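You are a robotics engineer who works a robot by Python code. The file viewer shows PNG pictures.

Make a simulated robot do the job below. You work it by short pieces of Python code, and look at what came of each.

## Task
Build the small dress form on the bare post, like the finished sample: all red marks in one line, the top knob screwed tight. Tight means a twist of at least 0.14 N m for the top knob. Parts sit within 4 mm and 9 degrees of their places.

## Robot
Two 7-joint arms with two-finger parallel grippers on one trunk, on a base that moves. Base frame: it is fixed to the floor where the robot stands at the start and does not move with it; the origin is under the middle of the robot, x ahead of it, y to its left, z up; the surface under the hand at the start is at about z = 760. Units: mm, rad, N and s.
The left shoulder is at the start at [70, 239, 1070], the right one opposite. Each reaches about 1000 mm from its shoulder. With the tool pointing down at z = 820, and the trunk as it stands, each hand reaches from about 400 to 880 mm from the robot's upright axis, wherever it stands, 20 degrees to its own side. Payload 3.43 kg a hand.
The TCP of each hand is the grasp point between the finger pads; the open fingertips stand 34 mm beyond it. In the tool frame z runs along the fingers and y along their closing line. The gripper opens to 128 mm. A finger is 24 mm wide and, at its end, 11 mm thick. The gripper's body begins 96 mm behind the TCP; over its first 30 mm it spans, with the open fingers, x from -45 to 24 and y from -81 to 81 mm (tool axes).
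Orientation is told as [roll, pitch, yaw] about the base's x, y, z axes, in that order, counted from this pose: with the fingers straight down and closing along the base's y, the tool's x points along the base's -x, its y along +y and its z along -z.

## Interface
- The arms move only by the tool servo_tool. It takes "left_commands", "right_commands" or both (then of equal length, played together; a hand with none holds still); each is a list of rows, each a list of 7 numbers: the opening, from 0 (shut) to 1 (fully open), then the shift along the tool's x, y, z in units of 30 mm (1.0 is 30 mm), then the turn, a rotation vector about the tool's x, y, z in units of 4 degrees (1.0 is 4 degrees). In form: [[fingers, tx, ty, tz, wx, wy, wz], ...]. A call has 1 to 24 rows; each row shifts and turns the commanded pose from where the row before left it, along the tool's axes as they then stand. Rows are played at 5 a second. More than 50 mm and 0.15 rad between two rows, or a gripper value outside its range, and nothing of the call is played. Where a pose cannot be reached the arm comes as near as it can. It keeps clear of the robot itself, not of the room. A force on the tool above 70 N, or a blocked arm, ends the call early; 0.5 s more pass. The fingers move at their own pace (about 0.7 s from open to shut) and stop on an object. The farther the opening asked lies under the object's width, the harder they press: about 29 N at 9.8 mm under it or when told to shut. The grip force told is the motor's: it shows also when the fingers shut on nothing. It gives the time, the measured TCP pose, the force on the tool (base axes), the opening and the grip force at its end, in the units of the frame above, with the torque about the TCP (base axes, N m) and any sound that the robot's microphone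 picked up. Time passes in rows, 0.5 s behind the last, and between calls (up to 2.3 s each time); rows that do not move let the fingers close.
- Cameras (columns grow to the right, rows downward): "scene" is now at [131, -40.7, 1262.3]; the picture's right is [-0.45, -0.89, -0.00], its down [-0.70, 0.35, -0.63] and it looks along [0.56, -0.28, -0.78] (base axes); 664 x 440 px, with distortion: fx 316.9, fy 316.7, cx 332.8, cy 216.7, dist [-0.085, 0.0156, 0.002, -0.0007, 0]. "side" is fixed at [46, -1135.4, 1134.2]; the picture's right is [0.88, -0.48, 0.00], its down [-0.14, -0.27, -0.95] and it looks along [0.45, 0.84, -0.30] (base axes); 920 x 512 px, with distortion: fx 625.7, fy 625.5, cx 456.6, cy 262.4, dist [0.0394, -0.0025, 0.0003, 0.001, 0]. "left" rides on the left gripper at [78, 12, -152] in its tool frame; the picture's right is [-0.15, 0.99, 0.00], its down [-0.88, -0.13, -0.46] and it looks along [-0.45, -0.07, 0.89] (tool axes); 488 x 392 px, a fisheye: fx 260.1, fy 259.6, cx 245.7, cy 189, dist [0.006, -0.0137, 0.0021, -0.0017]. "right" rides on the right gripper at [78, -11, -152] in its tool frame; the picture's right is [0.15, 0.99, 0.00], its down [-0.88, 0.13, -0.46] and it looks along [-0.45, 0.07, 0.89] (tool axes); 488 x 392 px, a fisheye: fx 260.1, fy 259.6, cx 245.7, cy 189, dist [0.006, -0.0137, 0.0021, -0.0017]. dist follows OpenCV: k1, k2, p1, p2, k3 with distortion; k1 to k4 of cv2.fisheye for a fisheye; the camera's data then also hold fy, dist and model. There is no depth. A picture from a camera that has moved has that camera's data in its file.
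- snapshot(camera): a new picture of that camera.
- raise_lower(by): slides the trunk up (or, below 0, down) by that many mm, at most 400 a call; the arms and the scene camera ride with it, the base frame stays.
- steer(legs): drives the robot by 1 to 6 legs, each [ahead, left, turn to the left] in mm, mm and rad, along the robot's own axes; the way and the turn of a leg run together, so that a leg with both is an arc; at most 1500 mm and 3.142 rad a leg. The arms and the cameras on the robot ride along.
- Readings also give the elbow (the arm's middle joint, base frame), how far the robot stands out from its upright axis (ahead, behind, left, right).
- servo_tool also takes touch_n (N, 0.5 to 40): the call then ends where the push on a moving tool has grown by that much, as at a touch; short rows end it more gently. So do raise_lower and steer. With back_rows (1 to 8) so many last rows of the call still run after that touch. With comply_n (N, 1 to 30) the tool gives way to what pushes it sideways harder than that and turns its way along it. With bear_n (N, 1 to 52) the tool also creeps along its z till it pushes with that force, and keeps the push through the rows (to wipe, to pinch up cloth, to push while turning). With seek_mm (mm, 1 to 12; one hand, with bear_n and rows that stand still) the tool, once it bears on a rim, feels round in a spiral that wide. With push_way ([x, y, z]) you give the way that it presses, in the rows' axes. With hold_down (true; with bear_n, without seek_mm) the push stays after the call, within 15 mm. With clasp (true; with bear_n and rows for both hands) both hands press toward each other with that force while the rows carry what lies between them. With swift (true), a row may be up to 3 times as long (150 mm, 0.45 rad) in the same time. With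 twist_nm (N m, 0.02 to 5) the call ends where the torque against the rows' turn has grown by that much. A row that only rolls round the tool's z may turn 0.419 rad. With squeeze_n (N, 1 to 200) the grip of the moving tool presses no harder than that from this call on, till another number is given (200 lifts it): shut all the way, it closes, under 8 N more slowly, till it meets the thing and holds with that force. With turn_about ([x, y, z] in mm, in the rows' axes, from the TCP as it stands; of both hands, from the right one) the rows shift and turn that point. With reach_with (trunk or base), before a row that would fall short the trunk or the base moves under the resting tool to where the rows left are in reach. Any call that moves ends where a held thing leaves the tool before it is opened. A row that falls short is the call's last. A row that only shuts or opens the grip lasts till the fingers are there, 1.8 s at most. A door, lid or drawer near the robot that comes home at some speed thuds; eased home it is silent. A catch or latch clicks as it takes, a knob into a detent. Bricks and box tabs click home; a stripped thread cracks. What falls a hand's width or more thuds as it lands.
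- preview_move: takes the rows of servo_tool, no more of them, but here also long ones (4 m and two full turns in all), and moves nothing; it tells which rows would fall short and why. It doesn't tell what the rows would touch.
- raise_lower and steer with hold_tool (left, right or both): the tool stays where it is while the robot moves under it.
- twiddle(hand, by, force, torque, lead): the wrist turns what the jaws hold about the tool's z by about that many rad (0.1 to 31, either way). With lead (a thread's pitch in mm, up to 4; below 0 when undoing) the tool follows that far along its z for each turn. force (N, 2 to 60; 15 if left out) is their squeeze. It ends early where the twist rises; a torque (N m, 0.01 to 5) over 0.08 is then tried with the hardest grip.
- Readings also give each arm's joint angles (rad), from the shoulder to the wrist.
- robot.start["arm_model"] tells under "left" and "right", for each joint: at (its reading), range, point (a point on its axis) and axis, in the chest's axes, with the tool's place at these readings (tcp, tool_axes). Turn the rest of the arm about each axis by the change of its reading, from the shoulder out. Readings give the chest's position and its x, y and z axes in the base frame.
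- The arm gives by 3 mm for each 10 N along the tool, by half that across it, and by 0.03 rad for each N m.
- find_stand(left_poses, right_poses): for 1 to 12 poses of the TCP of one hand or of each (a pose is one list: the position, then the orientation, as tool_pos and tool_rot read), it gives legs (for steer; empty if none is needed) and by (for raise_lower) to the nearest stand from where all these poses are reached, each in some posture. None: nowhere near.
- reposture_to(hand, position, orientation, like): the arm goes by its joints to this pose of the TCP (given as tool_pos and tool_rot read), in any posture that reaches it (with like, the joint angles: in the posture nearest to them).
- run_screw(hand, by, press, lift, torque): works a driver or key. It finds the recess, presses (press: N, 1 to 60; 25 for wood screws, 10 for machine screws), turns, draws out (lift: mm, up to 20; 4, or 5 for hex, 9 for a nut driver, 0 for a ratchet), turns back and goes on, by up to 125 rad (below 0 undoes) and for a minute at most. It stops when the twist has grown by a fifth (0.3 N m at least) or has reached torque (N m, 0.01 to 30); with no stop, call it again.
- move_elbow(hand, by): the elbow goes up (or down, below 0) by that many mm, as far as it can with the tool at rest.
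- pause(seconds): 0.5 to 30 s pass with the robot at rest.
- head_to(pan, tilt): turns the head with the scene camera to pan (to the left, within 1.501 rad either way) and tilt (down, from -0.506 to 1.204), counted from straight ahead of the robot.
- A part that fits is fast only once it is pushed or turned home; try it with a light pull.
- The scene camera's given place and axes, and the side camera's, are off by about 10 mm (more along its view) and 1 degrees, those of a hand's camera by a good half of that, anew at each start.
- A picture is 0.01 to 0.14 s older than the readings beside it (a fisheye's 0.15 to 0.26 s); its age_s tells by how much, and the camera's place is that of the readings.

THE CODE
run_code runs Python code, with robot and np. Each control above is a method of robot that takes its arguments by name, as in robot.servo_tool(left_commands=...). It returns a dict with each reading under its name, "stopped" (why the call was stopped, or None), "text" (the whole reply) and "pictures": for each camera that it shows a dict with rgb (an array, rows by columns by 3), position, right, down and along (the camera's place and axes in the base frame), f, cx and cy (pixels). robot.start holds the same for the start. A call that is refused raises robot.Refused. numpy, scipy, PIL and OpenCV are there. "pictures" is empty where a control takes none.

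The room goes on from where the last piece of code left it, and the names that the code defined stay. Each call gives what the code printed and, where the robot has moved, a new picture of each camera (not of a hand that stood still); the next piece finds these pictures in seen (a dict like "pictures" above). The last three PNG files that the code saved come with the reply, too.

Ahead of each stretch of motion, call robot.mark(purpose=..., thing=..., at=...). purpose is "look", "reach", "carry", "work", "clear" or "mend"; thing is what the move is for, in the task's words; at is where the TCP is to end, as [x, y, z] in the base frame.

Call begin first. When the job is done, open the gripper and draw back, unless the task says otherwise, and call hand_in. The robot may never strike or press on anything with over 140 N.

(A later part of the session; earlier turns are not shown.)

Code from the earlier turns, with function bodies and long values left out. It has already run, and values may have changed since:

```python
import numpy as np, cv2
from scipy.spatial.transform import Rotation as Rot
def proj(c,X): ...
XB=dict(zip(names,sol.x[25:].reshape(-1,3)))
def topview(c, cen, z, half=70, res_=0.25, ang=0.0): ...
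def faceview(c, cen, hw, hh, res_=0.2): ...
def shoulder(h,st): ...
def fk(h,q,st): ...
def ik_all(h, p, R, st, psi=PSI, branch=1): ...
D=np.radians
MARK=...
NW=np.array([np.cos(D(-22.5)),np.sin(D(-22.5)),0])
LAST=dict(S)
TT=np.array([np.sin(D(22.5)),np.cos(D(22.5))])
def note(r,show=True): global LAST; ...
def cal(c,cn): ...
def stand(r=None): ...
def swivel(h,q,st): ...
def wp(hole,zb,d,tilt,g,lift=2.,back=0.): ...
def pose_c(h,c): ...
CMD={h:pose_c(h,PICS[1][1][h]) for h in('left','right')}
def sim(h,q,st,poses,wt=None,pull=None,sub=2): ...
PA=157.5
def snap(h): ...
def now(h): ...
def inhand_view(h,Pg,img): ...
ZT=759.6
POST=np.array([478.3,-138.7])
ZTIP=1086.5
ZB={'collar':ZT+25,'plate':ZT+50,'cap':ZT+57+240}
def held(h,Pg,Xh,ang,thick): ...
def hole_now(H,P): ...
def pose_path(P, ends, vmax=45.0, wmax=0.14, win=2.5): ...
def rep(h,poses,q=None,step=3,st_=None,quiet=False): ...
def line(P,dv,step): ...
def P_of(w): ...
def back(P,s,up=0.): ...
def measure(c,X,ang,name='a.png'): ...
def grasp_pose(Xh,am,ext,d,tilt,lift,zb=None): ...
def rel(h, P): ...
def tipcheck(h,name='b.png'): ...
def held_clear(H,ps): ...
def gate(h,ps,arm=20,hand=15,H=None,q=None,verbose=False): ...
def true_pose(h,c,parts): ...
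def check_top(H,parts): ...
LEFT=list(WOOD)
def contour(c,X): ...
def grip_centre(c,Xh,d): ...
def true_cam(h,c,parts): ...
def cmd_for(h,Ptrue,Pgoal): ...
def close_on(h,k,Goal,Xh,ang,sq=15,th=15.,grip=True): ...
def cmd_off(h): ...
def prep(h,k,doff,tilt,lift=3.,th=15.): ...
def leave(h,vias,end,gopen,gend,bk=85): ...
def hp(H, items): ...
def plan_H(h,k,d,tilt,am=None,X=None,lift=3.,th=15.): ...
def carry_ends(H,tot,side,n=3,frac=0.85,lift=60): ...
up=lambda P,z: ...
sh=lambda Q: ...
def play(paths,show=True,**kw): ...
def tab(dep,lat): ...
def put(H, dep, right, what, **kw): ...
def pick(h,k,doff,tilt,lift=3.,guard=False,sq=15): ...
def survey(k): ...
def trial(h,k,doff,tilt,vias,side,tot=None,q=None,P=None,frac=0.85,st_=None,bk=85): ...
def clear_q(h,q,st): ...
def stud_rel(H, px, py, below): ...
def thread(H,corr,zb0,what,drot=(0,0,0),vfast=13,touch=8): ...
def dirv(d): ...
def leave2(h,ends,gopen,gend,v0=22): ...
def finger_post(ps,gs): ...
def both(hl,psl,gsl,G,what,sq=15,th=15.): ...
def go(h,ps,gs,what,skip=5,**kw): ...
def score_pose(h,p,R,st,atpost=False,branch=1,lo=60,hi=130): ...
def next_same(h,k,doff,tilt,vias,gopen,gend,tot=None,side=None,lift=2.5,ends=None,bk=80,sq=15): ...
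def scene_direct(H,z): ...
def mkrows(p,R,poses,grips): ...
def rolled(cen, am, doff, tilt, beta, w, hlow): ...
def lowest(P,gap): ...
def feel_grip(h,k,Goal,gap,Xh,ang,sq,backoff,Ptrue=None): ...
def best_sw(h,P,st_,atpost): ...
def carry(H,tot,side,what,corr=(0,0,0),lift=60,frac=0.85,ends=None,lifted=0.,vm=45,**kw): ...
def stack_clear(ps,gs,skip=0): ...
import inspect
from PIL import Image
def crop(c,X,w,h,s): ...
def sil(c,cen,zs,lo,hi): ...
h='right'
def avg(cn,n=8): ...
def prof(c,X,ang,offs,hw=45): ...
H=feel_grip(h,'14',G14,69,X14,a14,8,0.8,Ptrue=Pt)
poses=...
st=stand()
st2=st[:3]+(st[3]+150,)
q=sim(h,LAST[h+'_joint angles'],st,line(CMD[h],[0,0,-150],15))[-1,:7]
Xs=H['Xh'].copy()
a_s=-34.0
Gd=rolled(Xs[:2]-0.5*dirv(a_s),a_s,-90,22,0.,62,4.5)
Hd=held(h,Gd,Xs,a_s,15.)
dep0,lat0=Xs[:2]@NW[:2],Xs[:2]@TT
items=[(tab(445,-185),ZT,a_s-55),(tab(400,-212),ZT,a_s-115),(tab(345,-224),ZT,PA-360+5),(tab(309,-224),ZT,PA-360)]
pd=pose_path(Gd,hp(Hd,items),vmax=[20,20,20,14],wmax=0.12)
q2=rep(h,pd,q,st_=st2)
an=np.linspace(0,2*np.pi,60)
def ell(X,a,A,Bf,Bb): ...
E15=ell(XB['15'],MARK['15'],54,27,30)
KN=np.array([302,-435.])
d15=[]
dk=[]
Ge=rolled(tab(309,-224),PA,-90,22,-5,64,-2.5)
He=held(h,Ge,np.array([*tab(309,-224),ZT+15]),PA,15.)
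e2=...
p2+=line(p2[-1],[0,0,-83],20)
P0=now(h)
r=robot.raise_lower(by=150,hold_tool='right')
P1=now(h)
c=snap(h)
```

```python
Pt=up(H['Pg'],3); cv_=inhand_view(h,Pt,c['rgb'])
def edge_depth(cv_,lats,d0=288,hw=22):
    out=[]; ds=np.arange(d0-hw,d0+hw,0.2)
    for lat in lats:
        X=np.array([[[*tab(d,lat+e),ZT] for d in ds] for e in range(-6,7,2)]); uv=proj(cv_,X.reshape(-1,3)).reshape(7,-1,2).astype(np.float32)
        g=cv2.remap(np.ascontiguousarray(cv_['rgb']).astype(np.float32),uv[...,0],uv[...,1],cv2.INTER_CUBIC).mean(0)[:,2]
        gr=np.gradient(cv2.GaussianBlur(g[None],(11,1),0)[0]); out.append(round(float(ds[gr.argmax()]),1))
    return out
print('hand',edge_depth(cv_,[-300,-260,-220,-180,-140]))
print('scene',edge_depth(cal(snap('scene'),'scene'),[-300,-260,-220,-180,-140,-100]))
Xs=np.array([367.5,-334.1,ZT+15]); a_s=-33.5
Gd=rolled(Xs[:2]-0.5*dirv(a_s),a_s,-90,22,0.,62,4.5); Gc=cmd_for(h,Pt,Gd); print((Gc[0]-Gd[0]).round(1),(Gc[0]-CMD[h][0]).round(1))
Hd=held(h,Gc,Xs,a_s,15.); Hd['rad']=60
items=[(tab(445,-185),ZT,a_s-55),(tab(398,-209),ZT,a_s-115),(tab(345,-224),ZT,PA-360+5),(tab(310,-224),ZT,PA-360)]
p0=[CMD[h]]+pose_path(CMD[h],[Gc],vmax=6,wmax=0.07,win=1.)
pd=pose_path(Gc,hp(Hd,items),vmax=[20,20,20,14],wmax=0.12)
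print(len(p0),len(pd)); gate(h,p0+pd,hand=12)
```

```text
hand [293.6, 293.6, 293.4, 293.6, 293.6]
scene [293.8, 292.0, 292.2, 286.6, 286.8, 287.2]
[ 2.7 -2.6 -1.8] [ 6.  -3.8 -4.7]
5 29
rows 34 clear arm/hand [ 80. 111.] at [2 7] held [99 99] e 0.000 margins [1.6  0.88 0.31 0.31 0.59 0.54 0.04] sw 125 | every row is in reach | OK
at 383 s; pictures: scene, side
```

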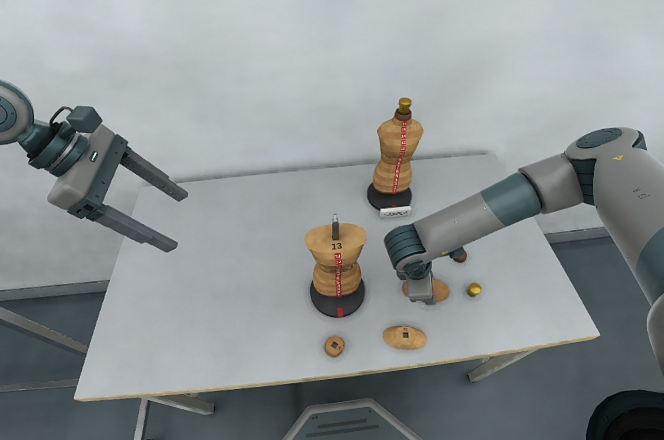

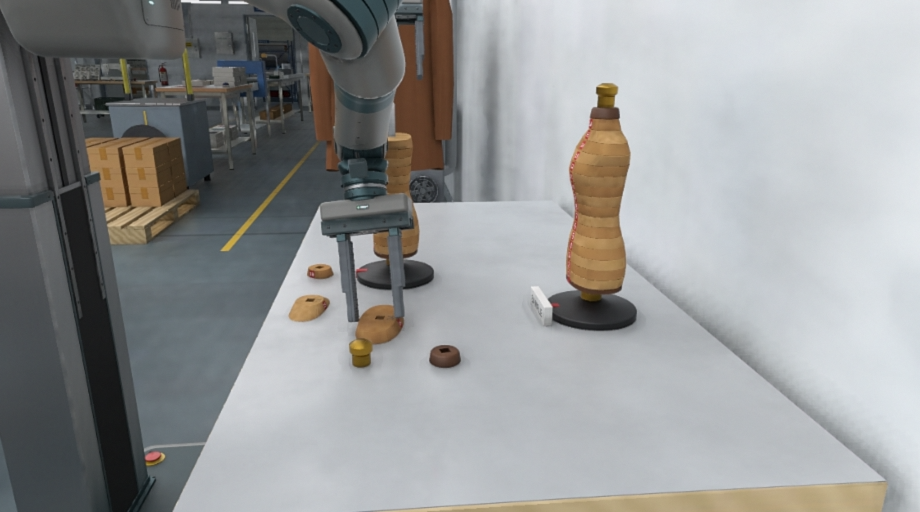

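```python
Hd=held(h,Gd,Xs,a_s,15.); Hd['rad']=60; off=Gc[0]-Gd[0]; dR=Gc[1]@Gd[1].T
items=[(tab(445,-185),ZT,a_s-55),(tab(398,-209),ZT,a_s-115),(tab(347,-224),ZT,PA-360+5),(tab(315,-224),ZT,PA-360)]
ends=[(p+off*[0.5,0.5,1],R@Gd[1].T@Gc[1]) for p,R in hp(Hd,items)]
pd=pose_path(Gc,ends,vmax=[20,20,20,14],wmax=0.12)
robot.mark(purpose='mend',thing='slice 14',at=Gc[0].round().tolist())
r=play({h:(p0+[Gc],[71/128]*len(p0)+[57.5/128])},squeeze_n=5); print(r['right_gripper_force'])
if r['stopped'] is None and 59<r['right_finger_gap']<66:
    robot.mark(purpose='carry',thing='slice 14',at=pd[-1][0].round().tolist())
    r=play({h:(pd[:15],[57.5/128]*15)}); print(r['right_gripper_force'])
    if r['stopped'] is None and 58.5<r['right_finger_gap']<67 and np.linalg.norm(r['right_ft_force'])<12:
        r=play({h:(pd[15:],[57.5/128]*len(pd[15:]))}); print(r['right_gripper_force'])
c=snap(h); Pn=pose_c(h,c); cv_=inhand_view(h,Pn,c['rgb']); hb,a,_=hole_now(Hd,Pn); o=measure(cv_,[*hb[:2],ZT+15],a,'b.png'); print(o[0][:2]@NW[:2],o[0][:2]@TT,edge_depth(cv_,[-330,-300,-150,-130],293))
```

```text
r t 386.4 [ 370.6 -331.   801.8] err [-1.8  1.6  3.5] [-0.7 -0.1 -0.1] F [-0.1, 0.5, 0.8] gap 60.5 sw 107
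5.3
r t 389.8 [ 309.9 -346.6  801. ] err [-1.6  0.7  2.7] [-0.5 -0.1 -0.1] F [2.0, -1.4, 4.9] gap 60.1 sw 103
5.0
r t 393.0 [ 203.5 -332.   801.8] err [-1.8  1.2  3.5] [-0.1 -0.1 -0.3] F [1.8, -1.1, 5.8] gap 60.1 sw 119
5.0
hole [ 204.9  -328.48  774.6 ] ang 156.9 size (np.float64(13.18), np.float64(13.11)) | outline ang 157.9 back/front/right/left [-30.8  31.8 -57.3  55.5] | blob (array([ 204.99, -328.55]), np.float64(-21.9))
315.00137164226203 -225.06164287566702 [277.0, 290.6, 293.0, 293.2]
at 393 s; pictures: scene, right, side, b.png
```

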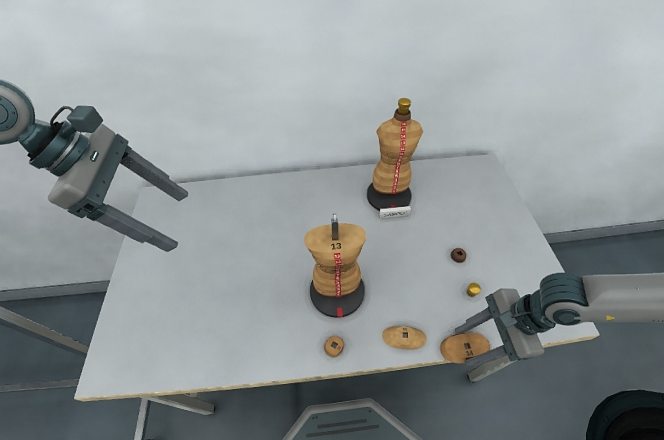

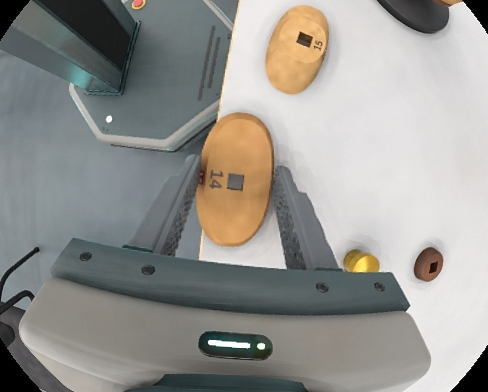

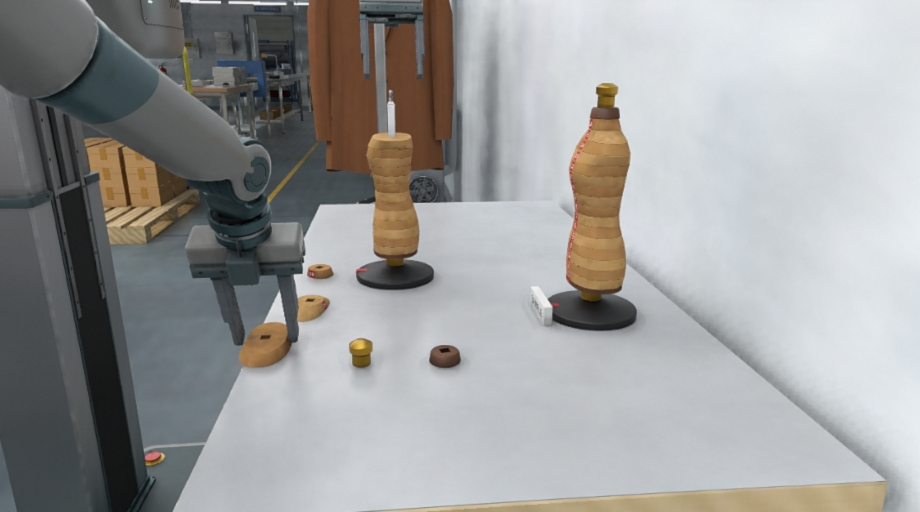

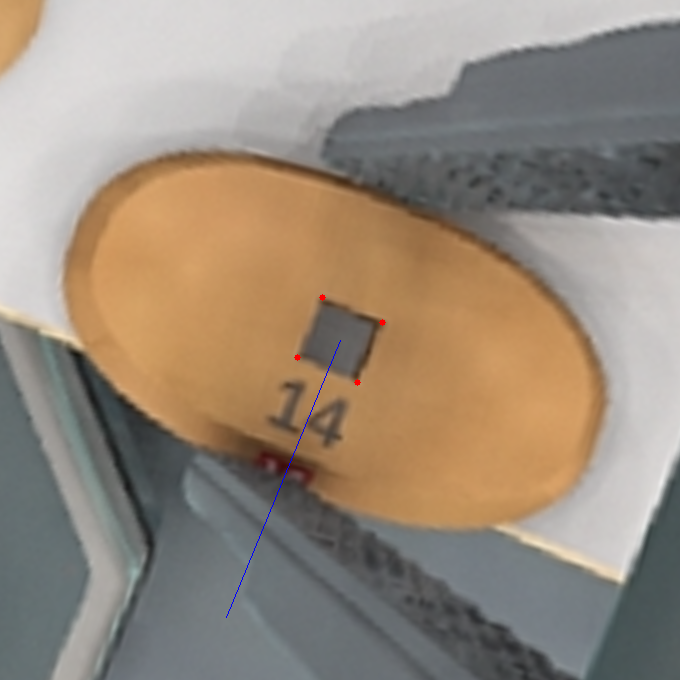

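```python
Xe=o[0].copy(); ae=157.5
Ge=rolled(Xe[:2]+0.7*dirv(ae),ae,-90,22,-6.,65,-3.2)
Ptrue=(np.array([*Pn[0][:2],Gd[0][2]]),Pn[1]); Gc=cmd_for(h,Ptrue,Ge); print((Gc[0]-CMD[h][0]).round(1),np.degrees(Rot.from_matrix(Gc[1]@CMD[h][1].T).as_rotvec()).round(1))
p0=[CMD[h]]+pose_path(CMD[h],[Gc],vmax=4,wmax=0.06,win=1.)
if gate(h,p0,hand=12):
    robot.mark(purpose='reach',thing='slice 14',at=Gc[0].round().tolist())
    r=play({h:(p0,[73/128]*len(p0))},touch_n=6)
    if r['stopped'] is None:
        r=play({h:([Gc],[0.])},squeeze_n=14); print(r['right_gripper_force'])
        c=snap(h); X2,a1,a2,ext=measure(inhand_view(h,Ge,c['rgb']),Xe,ae,'b.png')
```

```text
[-4.1  1.6 -4.5] [-1.7 -5.2  0.2]
rows 4 clear arm/hand [341. 270.] at [0 0] held [99 99] e 0.000 margins [1.79 1.27 0.88 0.31 0.47 1.33 2.44] sw 123 | every row is in reach | OK
r t 395.1 [ 198.6 -329.2  796.2] err [-2.7  2.5  2.4] [-0.4  0.1 -0.3] F [-0.5, 0.4, 0.4] gap 72.8 sw 123
r t 396.0 [ 198.1 -329.1  796.2] err [-3.2  2.6  2.4] [-0.5 -0.3 -0.3] F [0.9, -0.1, 0.5] gap 63.2 sw 124
12.7
hole [ 204.96 -329.3   774.6 ] ang 157.9 size (np.float64(13.21), np.float64(13.15)) | outline ang 157.5 back/front/right/left [-30.1  33.7 -57.6  55.4] | blob (array([ 205.  , -329.29]), np.float64(-22.0))
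at 396 s; pictures: scene, right, side, b.png
```

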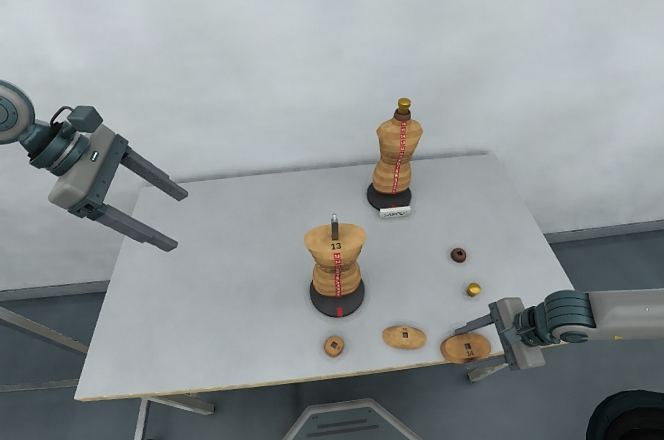

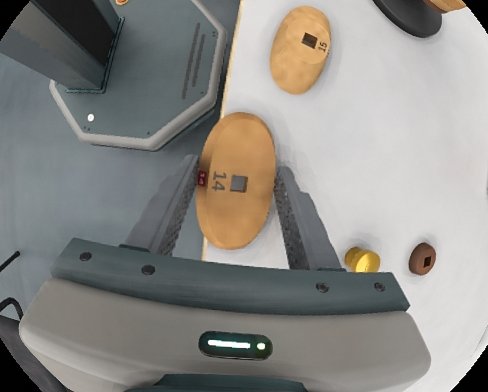

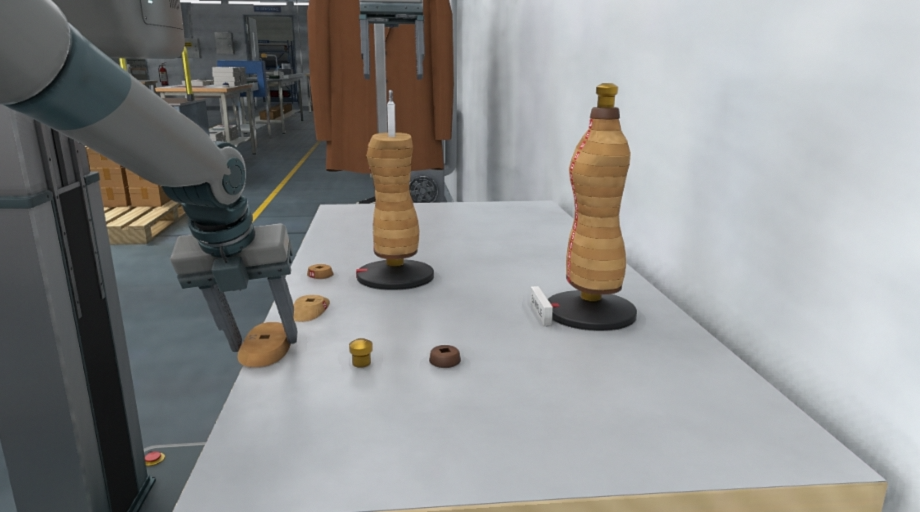

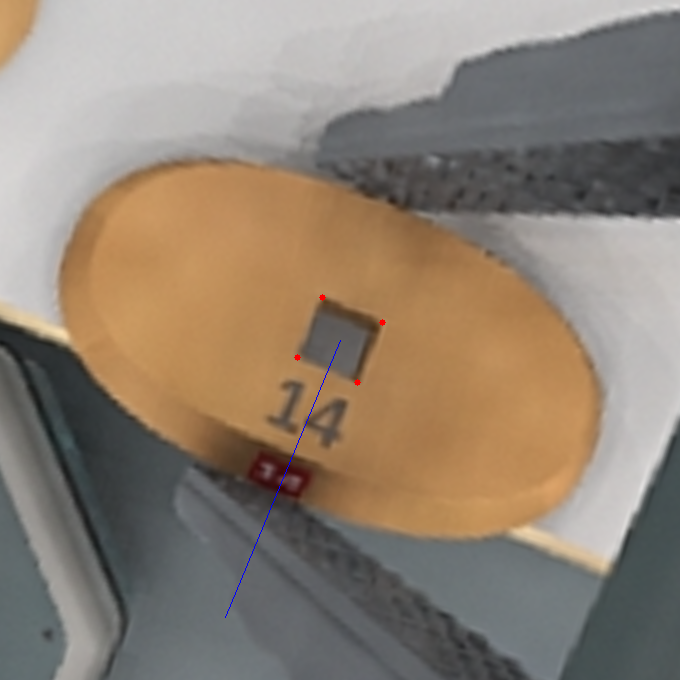

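```python
H=held(h,Ge,X2,157.7,15.); H['a1']=a1; H['rad']=60.; H['img']=c['rgb']; H['seat']=ZB['14']+0.5; H['g']=(63.2-5.5)/128
LEFT.remove('14')
for n in('carry','thread'):
    src=inspect.getsource(globals()[n]).replace('[0]*len(ps)',"[H.get('g',0)]*len(ps)"); 
    import linecache; fn='<patched_%s>'%n; linecache.cache[fn]=(len(src),None,src.splitlines(True),fn); exec(compile(src,fn,'exec'),globals())
robot.mark(purpose='carry',thing='slice 14',at=(CMD[h][0]+[0,0,8]).round().tolist())
P=CMD[h]; r=play({h:([up(P,3),up(P,8)],[H['g']]*2)}); print(r['right_gripper_force'])
c=snap(h); o2=measure(inhand_view(h,Ge,c['rgb']),X2,ae,'b.png'); print((o2[0]-X2).round(2))
e2=hp(H,[(tab(322,-228),ZT+45,PA),(tab(415,-215),865,PA),(tab(470,-130),1010,PA),(POST-85*TT,ZTIP+24,PA),(POST-13*TT,ZTIP+20,PA),(POST,ZTIP+8,PA)])
p2=pose_path(CMD[h],e2,vmax=[27,45,45,45,45,14]); gate(h,p2,H=H,verbose=True)
```

```text
r t 397.0 [ 198.4 -329.5  803.3] err [-2.9  2.1  1.5] [-0.5 -0.3 -0.2] F [0.4, -0.4, 0.1] gap 63.2 sw 123
12.3
hole [ 204.94 -329.29  774.6 ] ang 158.1 size (np.float64(13.21), np.float64(13.13)) | outline ang 157.6 back/front/right/left [-29.9  33.9 -57.7  55.5] | blob (array([ 204.96, -329.27]), np.float64(-21.8))
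[-0.02  0.01  0.  ]
rows 17 clear arm/hand [167.  73.] at [16 16] held [  8. 198.] e 0.000 margins [1.53 0.99 0.91 0.16 0.49 0.63 2.42] sw 80 | every row is in reach | OK
0 [ 202. -332.  807.] [ 0.65  1.31 -1.65  2.23 -2.37  0.63 -0.46] e0.000 sw122 [351. 271.]
3 [ 247. -347.  869.] [ 0.81  1.34 -1.6   2.29 -2.14  0.76 -0.55] e0.000 sw112 [326. 254.]
6 [ 329. -336.  959.] [ 1.03  1.24 -1.48  2.32 -1.89  1.   -0.51] e0.000 sw97 [265. 209.]
9 [ 389. -286. 1063.] [ 1.25  1.05 -1.37  2.36 -1.72  1.23 -0.31] e0.000 sw85 [223. 149.]
12 [ 444. -205. 1138.] [ 1.42  0.77 -1.32  2.3  -1.63  1.36 -0.07] e0.000 sw80 [203.  90.]
15 [ 472. -142. 1133.] [ 1.43  0.59 -1.35  2.25 -1.71  1.38  0.06] e0.000 sw80 [169.  73.]
16 [ 472. -140. 1131.] [ 1.42  0.58 -1.36  2.25 -1.71  1.38  0.06] e0.000 sw80 [167.  73.]
rows 17 min clear arm/hand [167.  73.] max e 0.000 limit margin [1.53 0.99 0.91 0.16 0.49 0.63 2.42] end sw 80
at 397 s; pictures: scene, right, side, b.png
```

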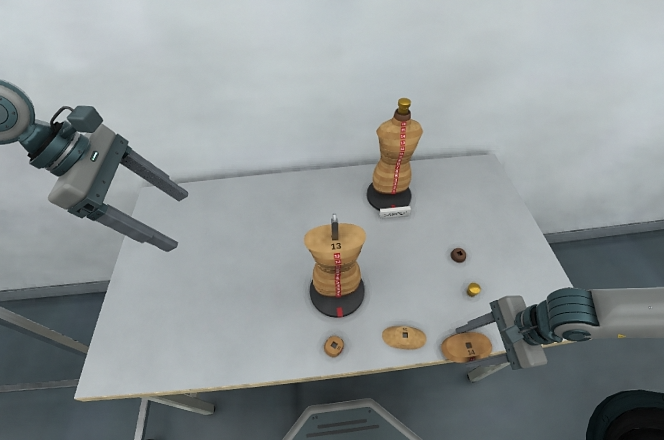

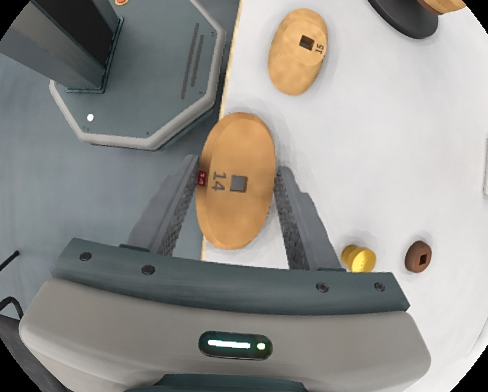

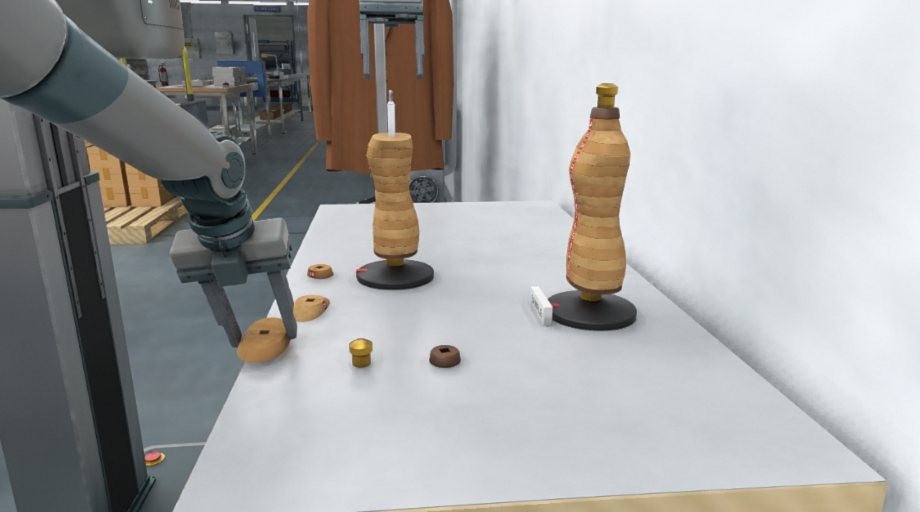

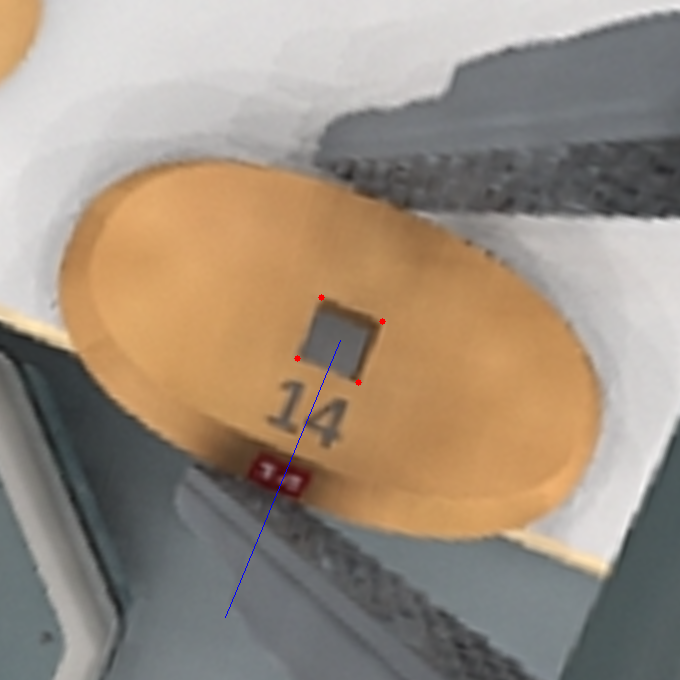

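```python
dRc=Rot.from_rotvec(D(np.array([0.5,0.2,0.2]))).as_matrix()
e2=[(p,dRc@R) for p,R in e2]
Ptop=carry(H,0,None,'slice 14',corr=(2,-2.5,-1.5),ends=e2,lifted=8,vm=40)
```

```text
rows 18 clear arm/hand [166.  70.] at [17 17] held [  6. 195.] e 0.000 margins [1.53 0.99 0.91 0.17 0.5  0.64 2.4 ] sw 80 | every row is in reach | OK
rows 3 clear arm/hand [90. 60.] at [2 2] held [99 99] e 0.000 margins [1.59 1.   1.11 0.27 0.98 0.67 2.97] sw 81 | every row | OK
r t 401.5 [ 471.5 -139.9 1129.9] err [-2.9  3.   0.9] [-0.3 -0.2 -0.4] F [-0.7, -0.7, 1.0] gap 63.2 sw 79
n 0 hole bottom [ 476.41 -138.47 1093.07] off [-1.89  0.23] ang 157.3 tilt [ 0.05 -0.17] raw off [-1.89  0.23]
pnp depth -1.83 right 0.51
at 401 s; pictures: scene, right, side, a.png
```

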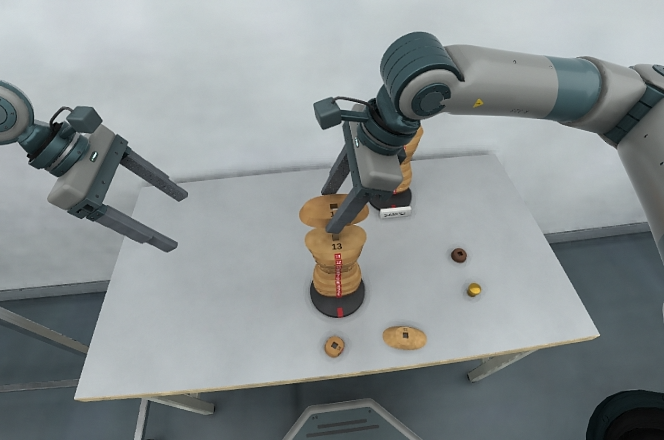

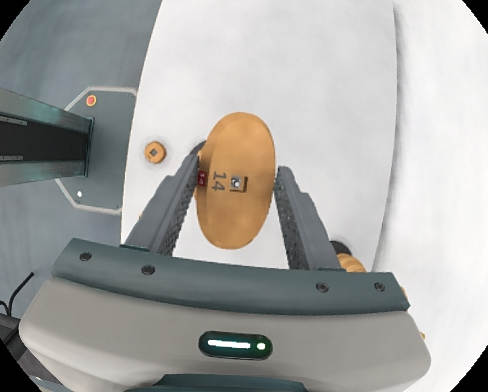

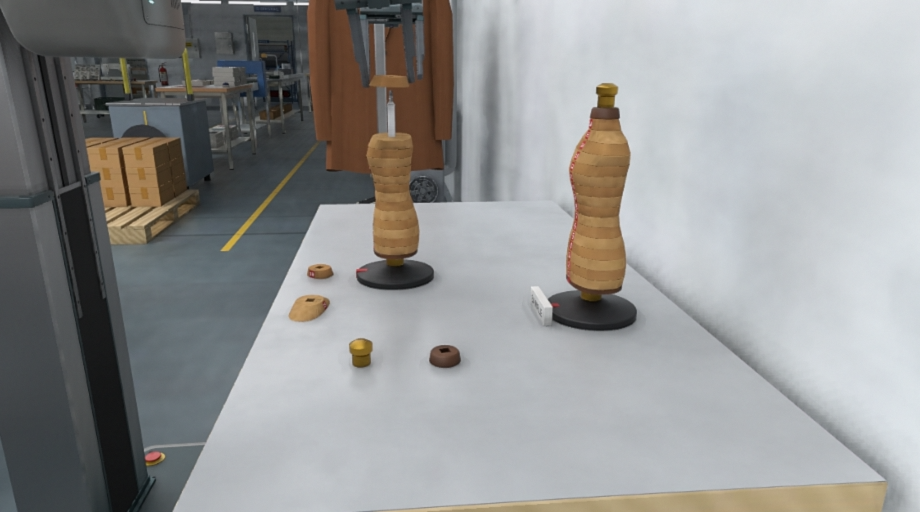

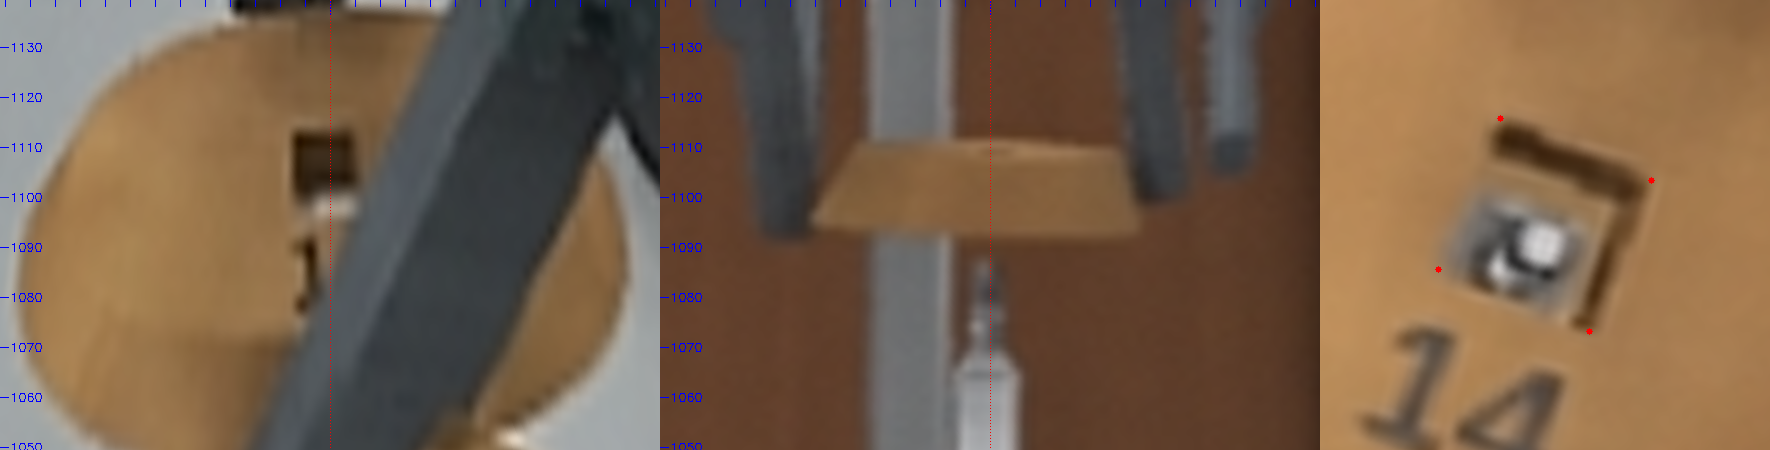

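```python
print(stud_rel(H,1542,244,23.),stud_rel(H,1542,244,25.))
```

```text
(-1.69, -2.02) (-1.97, -2.16)
at 401 s; pictures: none, as the robot has not moved
```

```python
ok=put(H,-1.7,-2.0,'slice 14',drot=(-0.77,-1.85,0)); print(ok)
Image.fromarray(faceview(cal(snap('side'),'side'),(*POST,1040),66,55,0.15)).save('a.png')
```

```text
r t 404.2 [ 472.4 -142.1 1081.3] err [-2.1  3.   1.1] [-0.5  0.1 -0.4] F [0.3, 0.0, 0.1] gap 63.2 sw 80
r t 406.8 [ 472.4 -142.7 1050.5] err [-2.   2.4  1.1] [-0.4  0.2 -0.3] F [0.6, 2.4, 0.9] gap 63.2 sw 80
NOTE stopped in row 10 (right hand): the force on the tool changed by as much as {}
seat: underside 1014.4, expected 1012.1 n 0 xy [ 1.4 -3.5]
True
at 407 s; pictures: scene, right, side, a.png
```

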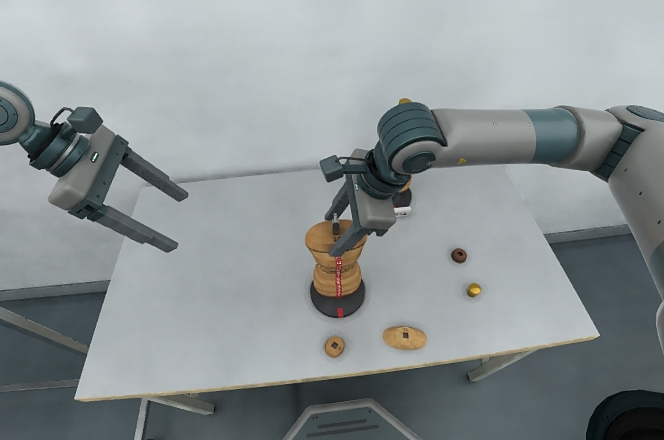

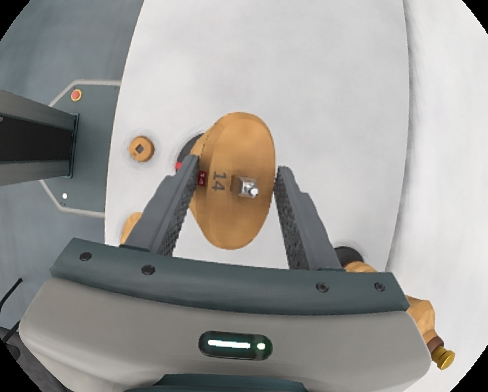

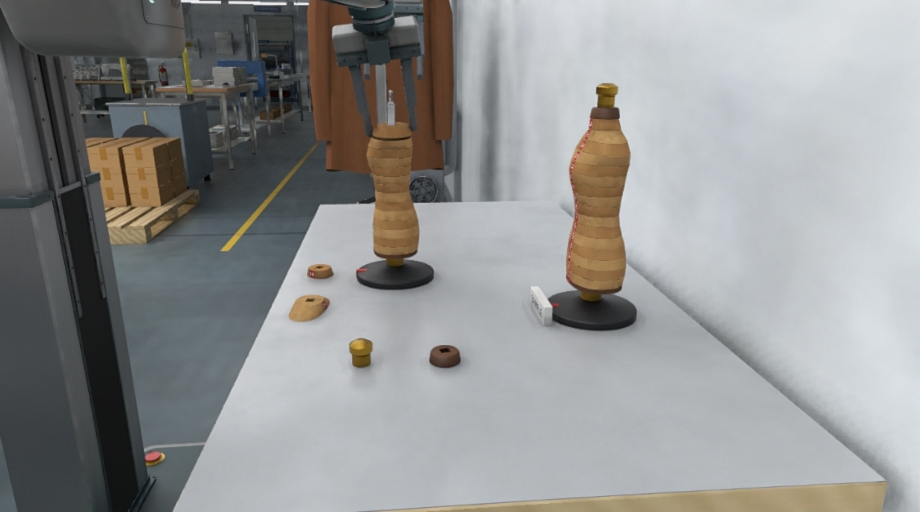

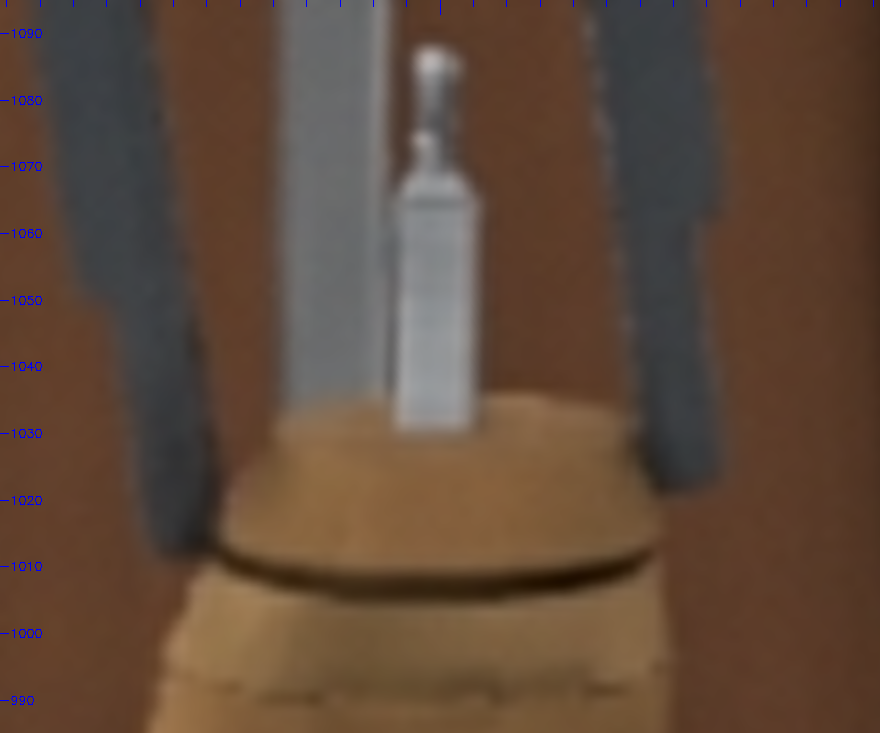

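```python
STACK=ZB['15']
def arm_stack(h,ps,q=None):
    st_=stand(); Q=sim(h,LAST[h+'_joint angles'] if q is None else q,st_,ps); out=[]; t=np.linspace(0,1,14)[:,None]; f=dirv(PA)
    for x in Q:
        p,R,El,W=fk(h,x[:7],st_); X=np.vstack([El*(1-t)+W*t,W+70*t*R[:,2]]); v=X[:,:2]-POST; rr=np.hypot((v@f)/44,(v@TT)/62)
        out.append(np.hypot(np.maximum(np.linalg.norm(v,axis=1)*(1-1/np.maximum(rr,1e-6)),0),np.maximum(X[:,2]-1027,0)).min()-48)
    return round(min(out)),int(np.argmin(out))
P=CMD[h]
for tl in (22,17):
    G15=rolled(XB['15'][:2],MARK['15'],-90,tl,8.,52,2.5)
    ends=[back(P,40),P_of(wp(tab(475,-70),1040,95,19,1)),P_of(wp(tab(425,-165),960,155,18,1)),P_of(wp(tab(375,-135),865,210,tl-2,1)),up(G15,45)]
    ps,gs=leave2(h,ends,82/128,76/128)
    print(stack_clear(ps,gs,6),finger_post(ps,gs),arm_stack(h,ps+line(ps[-1],[0,0,-45],10))); gate(h,ps,hand=12,verbose=(tl==22))
    q1=sim(h,LAST[h+'_joint angles'],stand(),ps+line(ps[-1],[0,0,-45],10))[-1,:7]; print('at grip',q1.round(2))
    G15e=rolled(tab(311,-100),-22.5,-90,tl,11.5,52,-2.7); pe=pose_path(G15,[G15e],vmax=15); q2=rep(h,pe,q1,quiet=True); print(arm_stack(h,pe,q1),stack_clear(pe,[0.5]*len(pe)))
    Ht=held(h,G15e,np.array([*tab(313,-100),ZT+15]),-22.5,15.); Ht['rad']=53
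    e2=hp(Ht,[(tab(320,-105),ZT+45,-22.5),(tab(385,-150),870,-22.5-50),(tab(450,-130),1000,-22.5-110),(POST-85*TT,ZTIP+24,-22.5-160),(POST-13*TT,ZTIP+20,PA-358),(POST,ZTIP+8,PA)])
    p2=pose_path(G15e,e2,vmax=[27,45,45,45,45,14]); rep(h,p2,q2,quiet=True); print(held_clear(Ht,p2).min(0),arm_stack(h,p2,q2),stack_clear(p2,[0.42]*len(p2)))
```

```text
(26, 6) (25, 4) (54, 24)
rows 28 clear arm/hand [83. 61.] at [24  6] held [99 99] e 0.000 margins [1.61 0.81 0.58 0.23 0.68 0.22 0.49] sw 90 | every row is in reach | OK
0 [ 473. -143. 1050.] [ 1.28  0.61 -1.44  2.25 -1.93  1.3   0.03] e0.000 sw80 [94. 64.]
3 [ 468. -149. 1066.] [ 1.3   0.62 -1.42  2.27 -1.89  1.31  0.03] e0.000 sw81 [111.  67.]
6 [ 436. -204. 1082.] [ 1.36  0.76 -1.4   2.23 -1.62  1.33 -0.39] e0.000 sw82 [158.  61.]
9 [ 399. -260. 1065.] [ 1.35  0.86 -1.43  2.16 -1.44  1.44 -0.95] e0.000 sw84 [183.  72.]
12 [ 367. -286. 1033.] [ 1.31  0.88 -1.47  2.14 -1.45  1.52 -1.4 ] e0.000 sw86 [183.  94.]
15 [ 336. -310. 1001.] [ 1.27  0.9  -1.53  2.16 -1.52  1.59 -1.8 ] e0.000 sw89 [182. 125.]
18 [ 319. -297.  962.] [ 1.23  0.82 -1.61  2.18 -1.64  1.64 -2.08] e0.000 sw90 [149. 106.]
21 [ 304. -276.  921.] [ 1.19  0.71 -1.72  2.21 -1.79  1.67 -2.33] e0.000 sw91 [107. 110.]
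24 [ 297. -240.  875.] [ 1.14  0.54 -1.87  2.23 -2.02  1.74 -2.47] e0.000 sw91 [83. 98.]
27 [ 296. -213.  846.] [ 1.1   0.41 -1.99  2.21 -2.18  1.79 -2.51] e0.000 sw90 [106.  85.]
rows 28 min clear arm/hand [83. 61.] max e 0.000 limit margin [1.61 0.81 0.58 0.23 0.68 0.22 0.49] end sw 90
at grip [ 1.05  0.4  -2.03  2.11 -2.26  1.72 -2.55]
rows 6 min clear arm/hand [111.  88.] max e 0.000 limit margin [1.92 0.77 0.38 0.26 0.4  0.19 0.45] end sw 89
(71, 0) (43, 0)
rows 28 min clear arm/hand [78. 56.] max e 0.000 limit margin [1.53 0.77 0.38 0.17 0.41 0.14 0.49] end sw 79
[  8.    209.736] (56, 9) (29, 12)
(26, 6) (25, 4) (72, 24)
rows 28 clear arm/hand [94. 61.] at [1 6] held [99 99] e 0.000 margins [1.61 0.87 0.59 0.23 0.61 0.27 0.46] sw 90 | every row is in reach | OK
at grip [ 1.04  0.46 -2.02  2.17 -2.33  1.67 -2.58]
rows 6 min clear arm/hand [123. 102.] max e 0.000 limit margin [1.93 0.84 0.39 0.22 0.31 0.25 0.43] end sw 90
(83, 0) (56, 0)
rows 28 min clear arm/hand [99. 58.] max e 0.000 limit margin [1.54 0.85 0.4  0.12 0.32 0.17 0.44] end sw 77
[  8.    209.582] (72, 9) (37, 13)
at 407 s; pictures: scene, side
```

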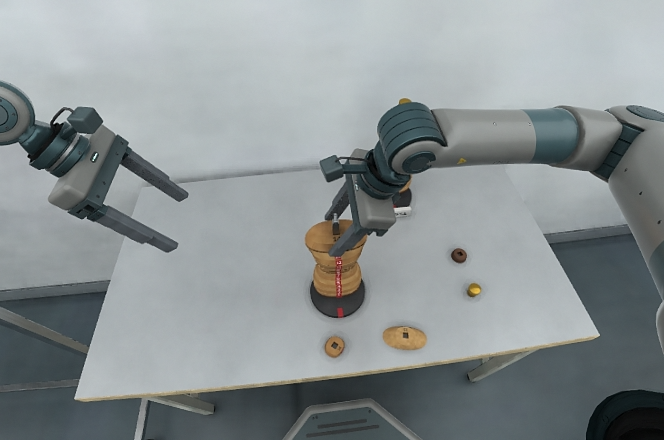

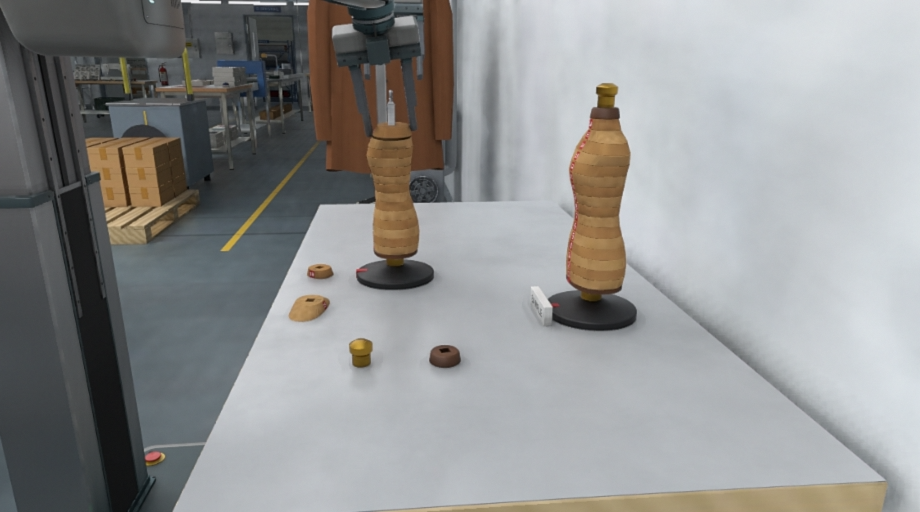

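```python
tl=20; P=CMD[h]
G15=rolled(XB['15'][:2],MARK['15'],-90,tl,8.,52,2.5)
ends=[back(P,40),P_of(wp(tab(475,-70),1040,95,19,1)),P_of(wp(tab(425,-165),960,155,18,1)),P_of(wp(tab(375,-135),865,210,tl-2,1)),up(G15,45)]
ps,gs=leave2(h,ends,82/128,76/128)
robot.mark(purpose='clear',thing='slice 14',at=ends[0][0].round().tolist())
print(go(h,ps,gs,'slice 15',skip=6))
c=snap(h); Pt=pose_c(h,c); cv_=inhand_view(h,Pt,c['rgb']); o15=measure(cv_,XB['15'],MARK['15'],None)
X15=o15[0]; a15=o15[2]; f=np.array([*dirv(a15),0]); print('cam rel: front',((cv_['position']-X15)@f).round(1),'height',(cv_['position'][2]-X15[2]).round(1),'edge',edge_depth(cv_,[-200,-160,-130],293))
im=topview({**cv_,'rgb':np.clip((c['rgb'].astype(float)-90)*2.0,0,255).astype(np.uint8)},X15,X15[2],60,0.1,D(a15))
for t in range(-40,41,5): cv2.line(im,(596,int((60-t)/0.1)),(604,int((60-t)/0.1)),(0,0,255),1)
Image.fromarray(im[200:1000]).save('b.png')
Image.fromarray(faceview(cal(snap('side'),'side'),(*POST,1040),66,55,0.15)).save('a.png')
```

```text
stack (26, 6) fingers (25, 4)
rows 28 clear arm/hand [91. 61.] at [24  6] held [99 99] e 0.000 margins [1.61 0.84 0.58 0.23 0.65 0.24 0.48] sw 90 | every row is in reach | OK
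r t 411.1 [ 355.9 -293.7 1025.5] err [-0.6  1.5  2.6] [-0.3 -0.3 -0.2] F [-0.4, -0.7, -0.5] gap 82.5 sw 86
r t 414.4 [ 296.1 -213.8  848.7] err [1.2 0.  2.2] [-0.3 -0.  -0.3] F [-0.9, -0.3, -0.4] gap 76.3 sw 93
True
hole [ 297.8  -217.29  774.49] ang -31.3 size (np.float64(12.9), np.float64(12.83)) | outline ang -33.9 back/front/right/left [-29.1  22.4 -50.3  47.9] | blob (array([ 297.69, -217.17]), np.float64(-31.9))
cam rel: front -24.6 height 257.6 edge [293.8, 293.6, 293.8]
at 414 s; pictures: scene, right, side, b.png, a.png
```

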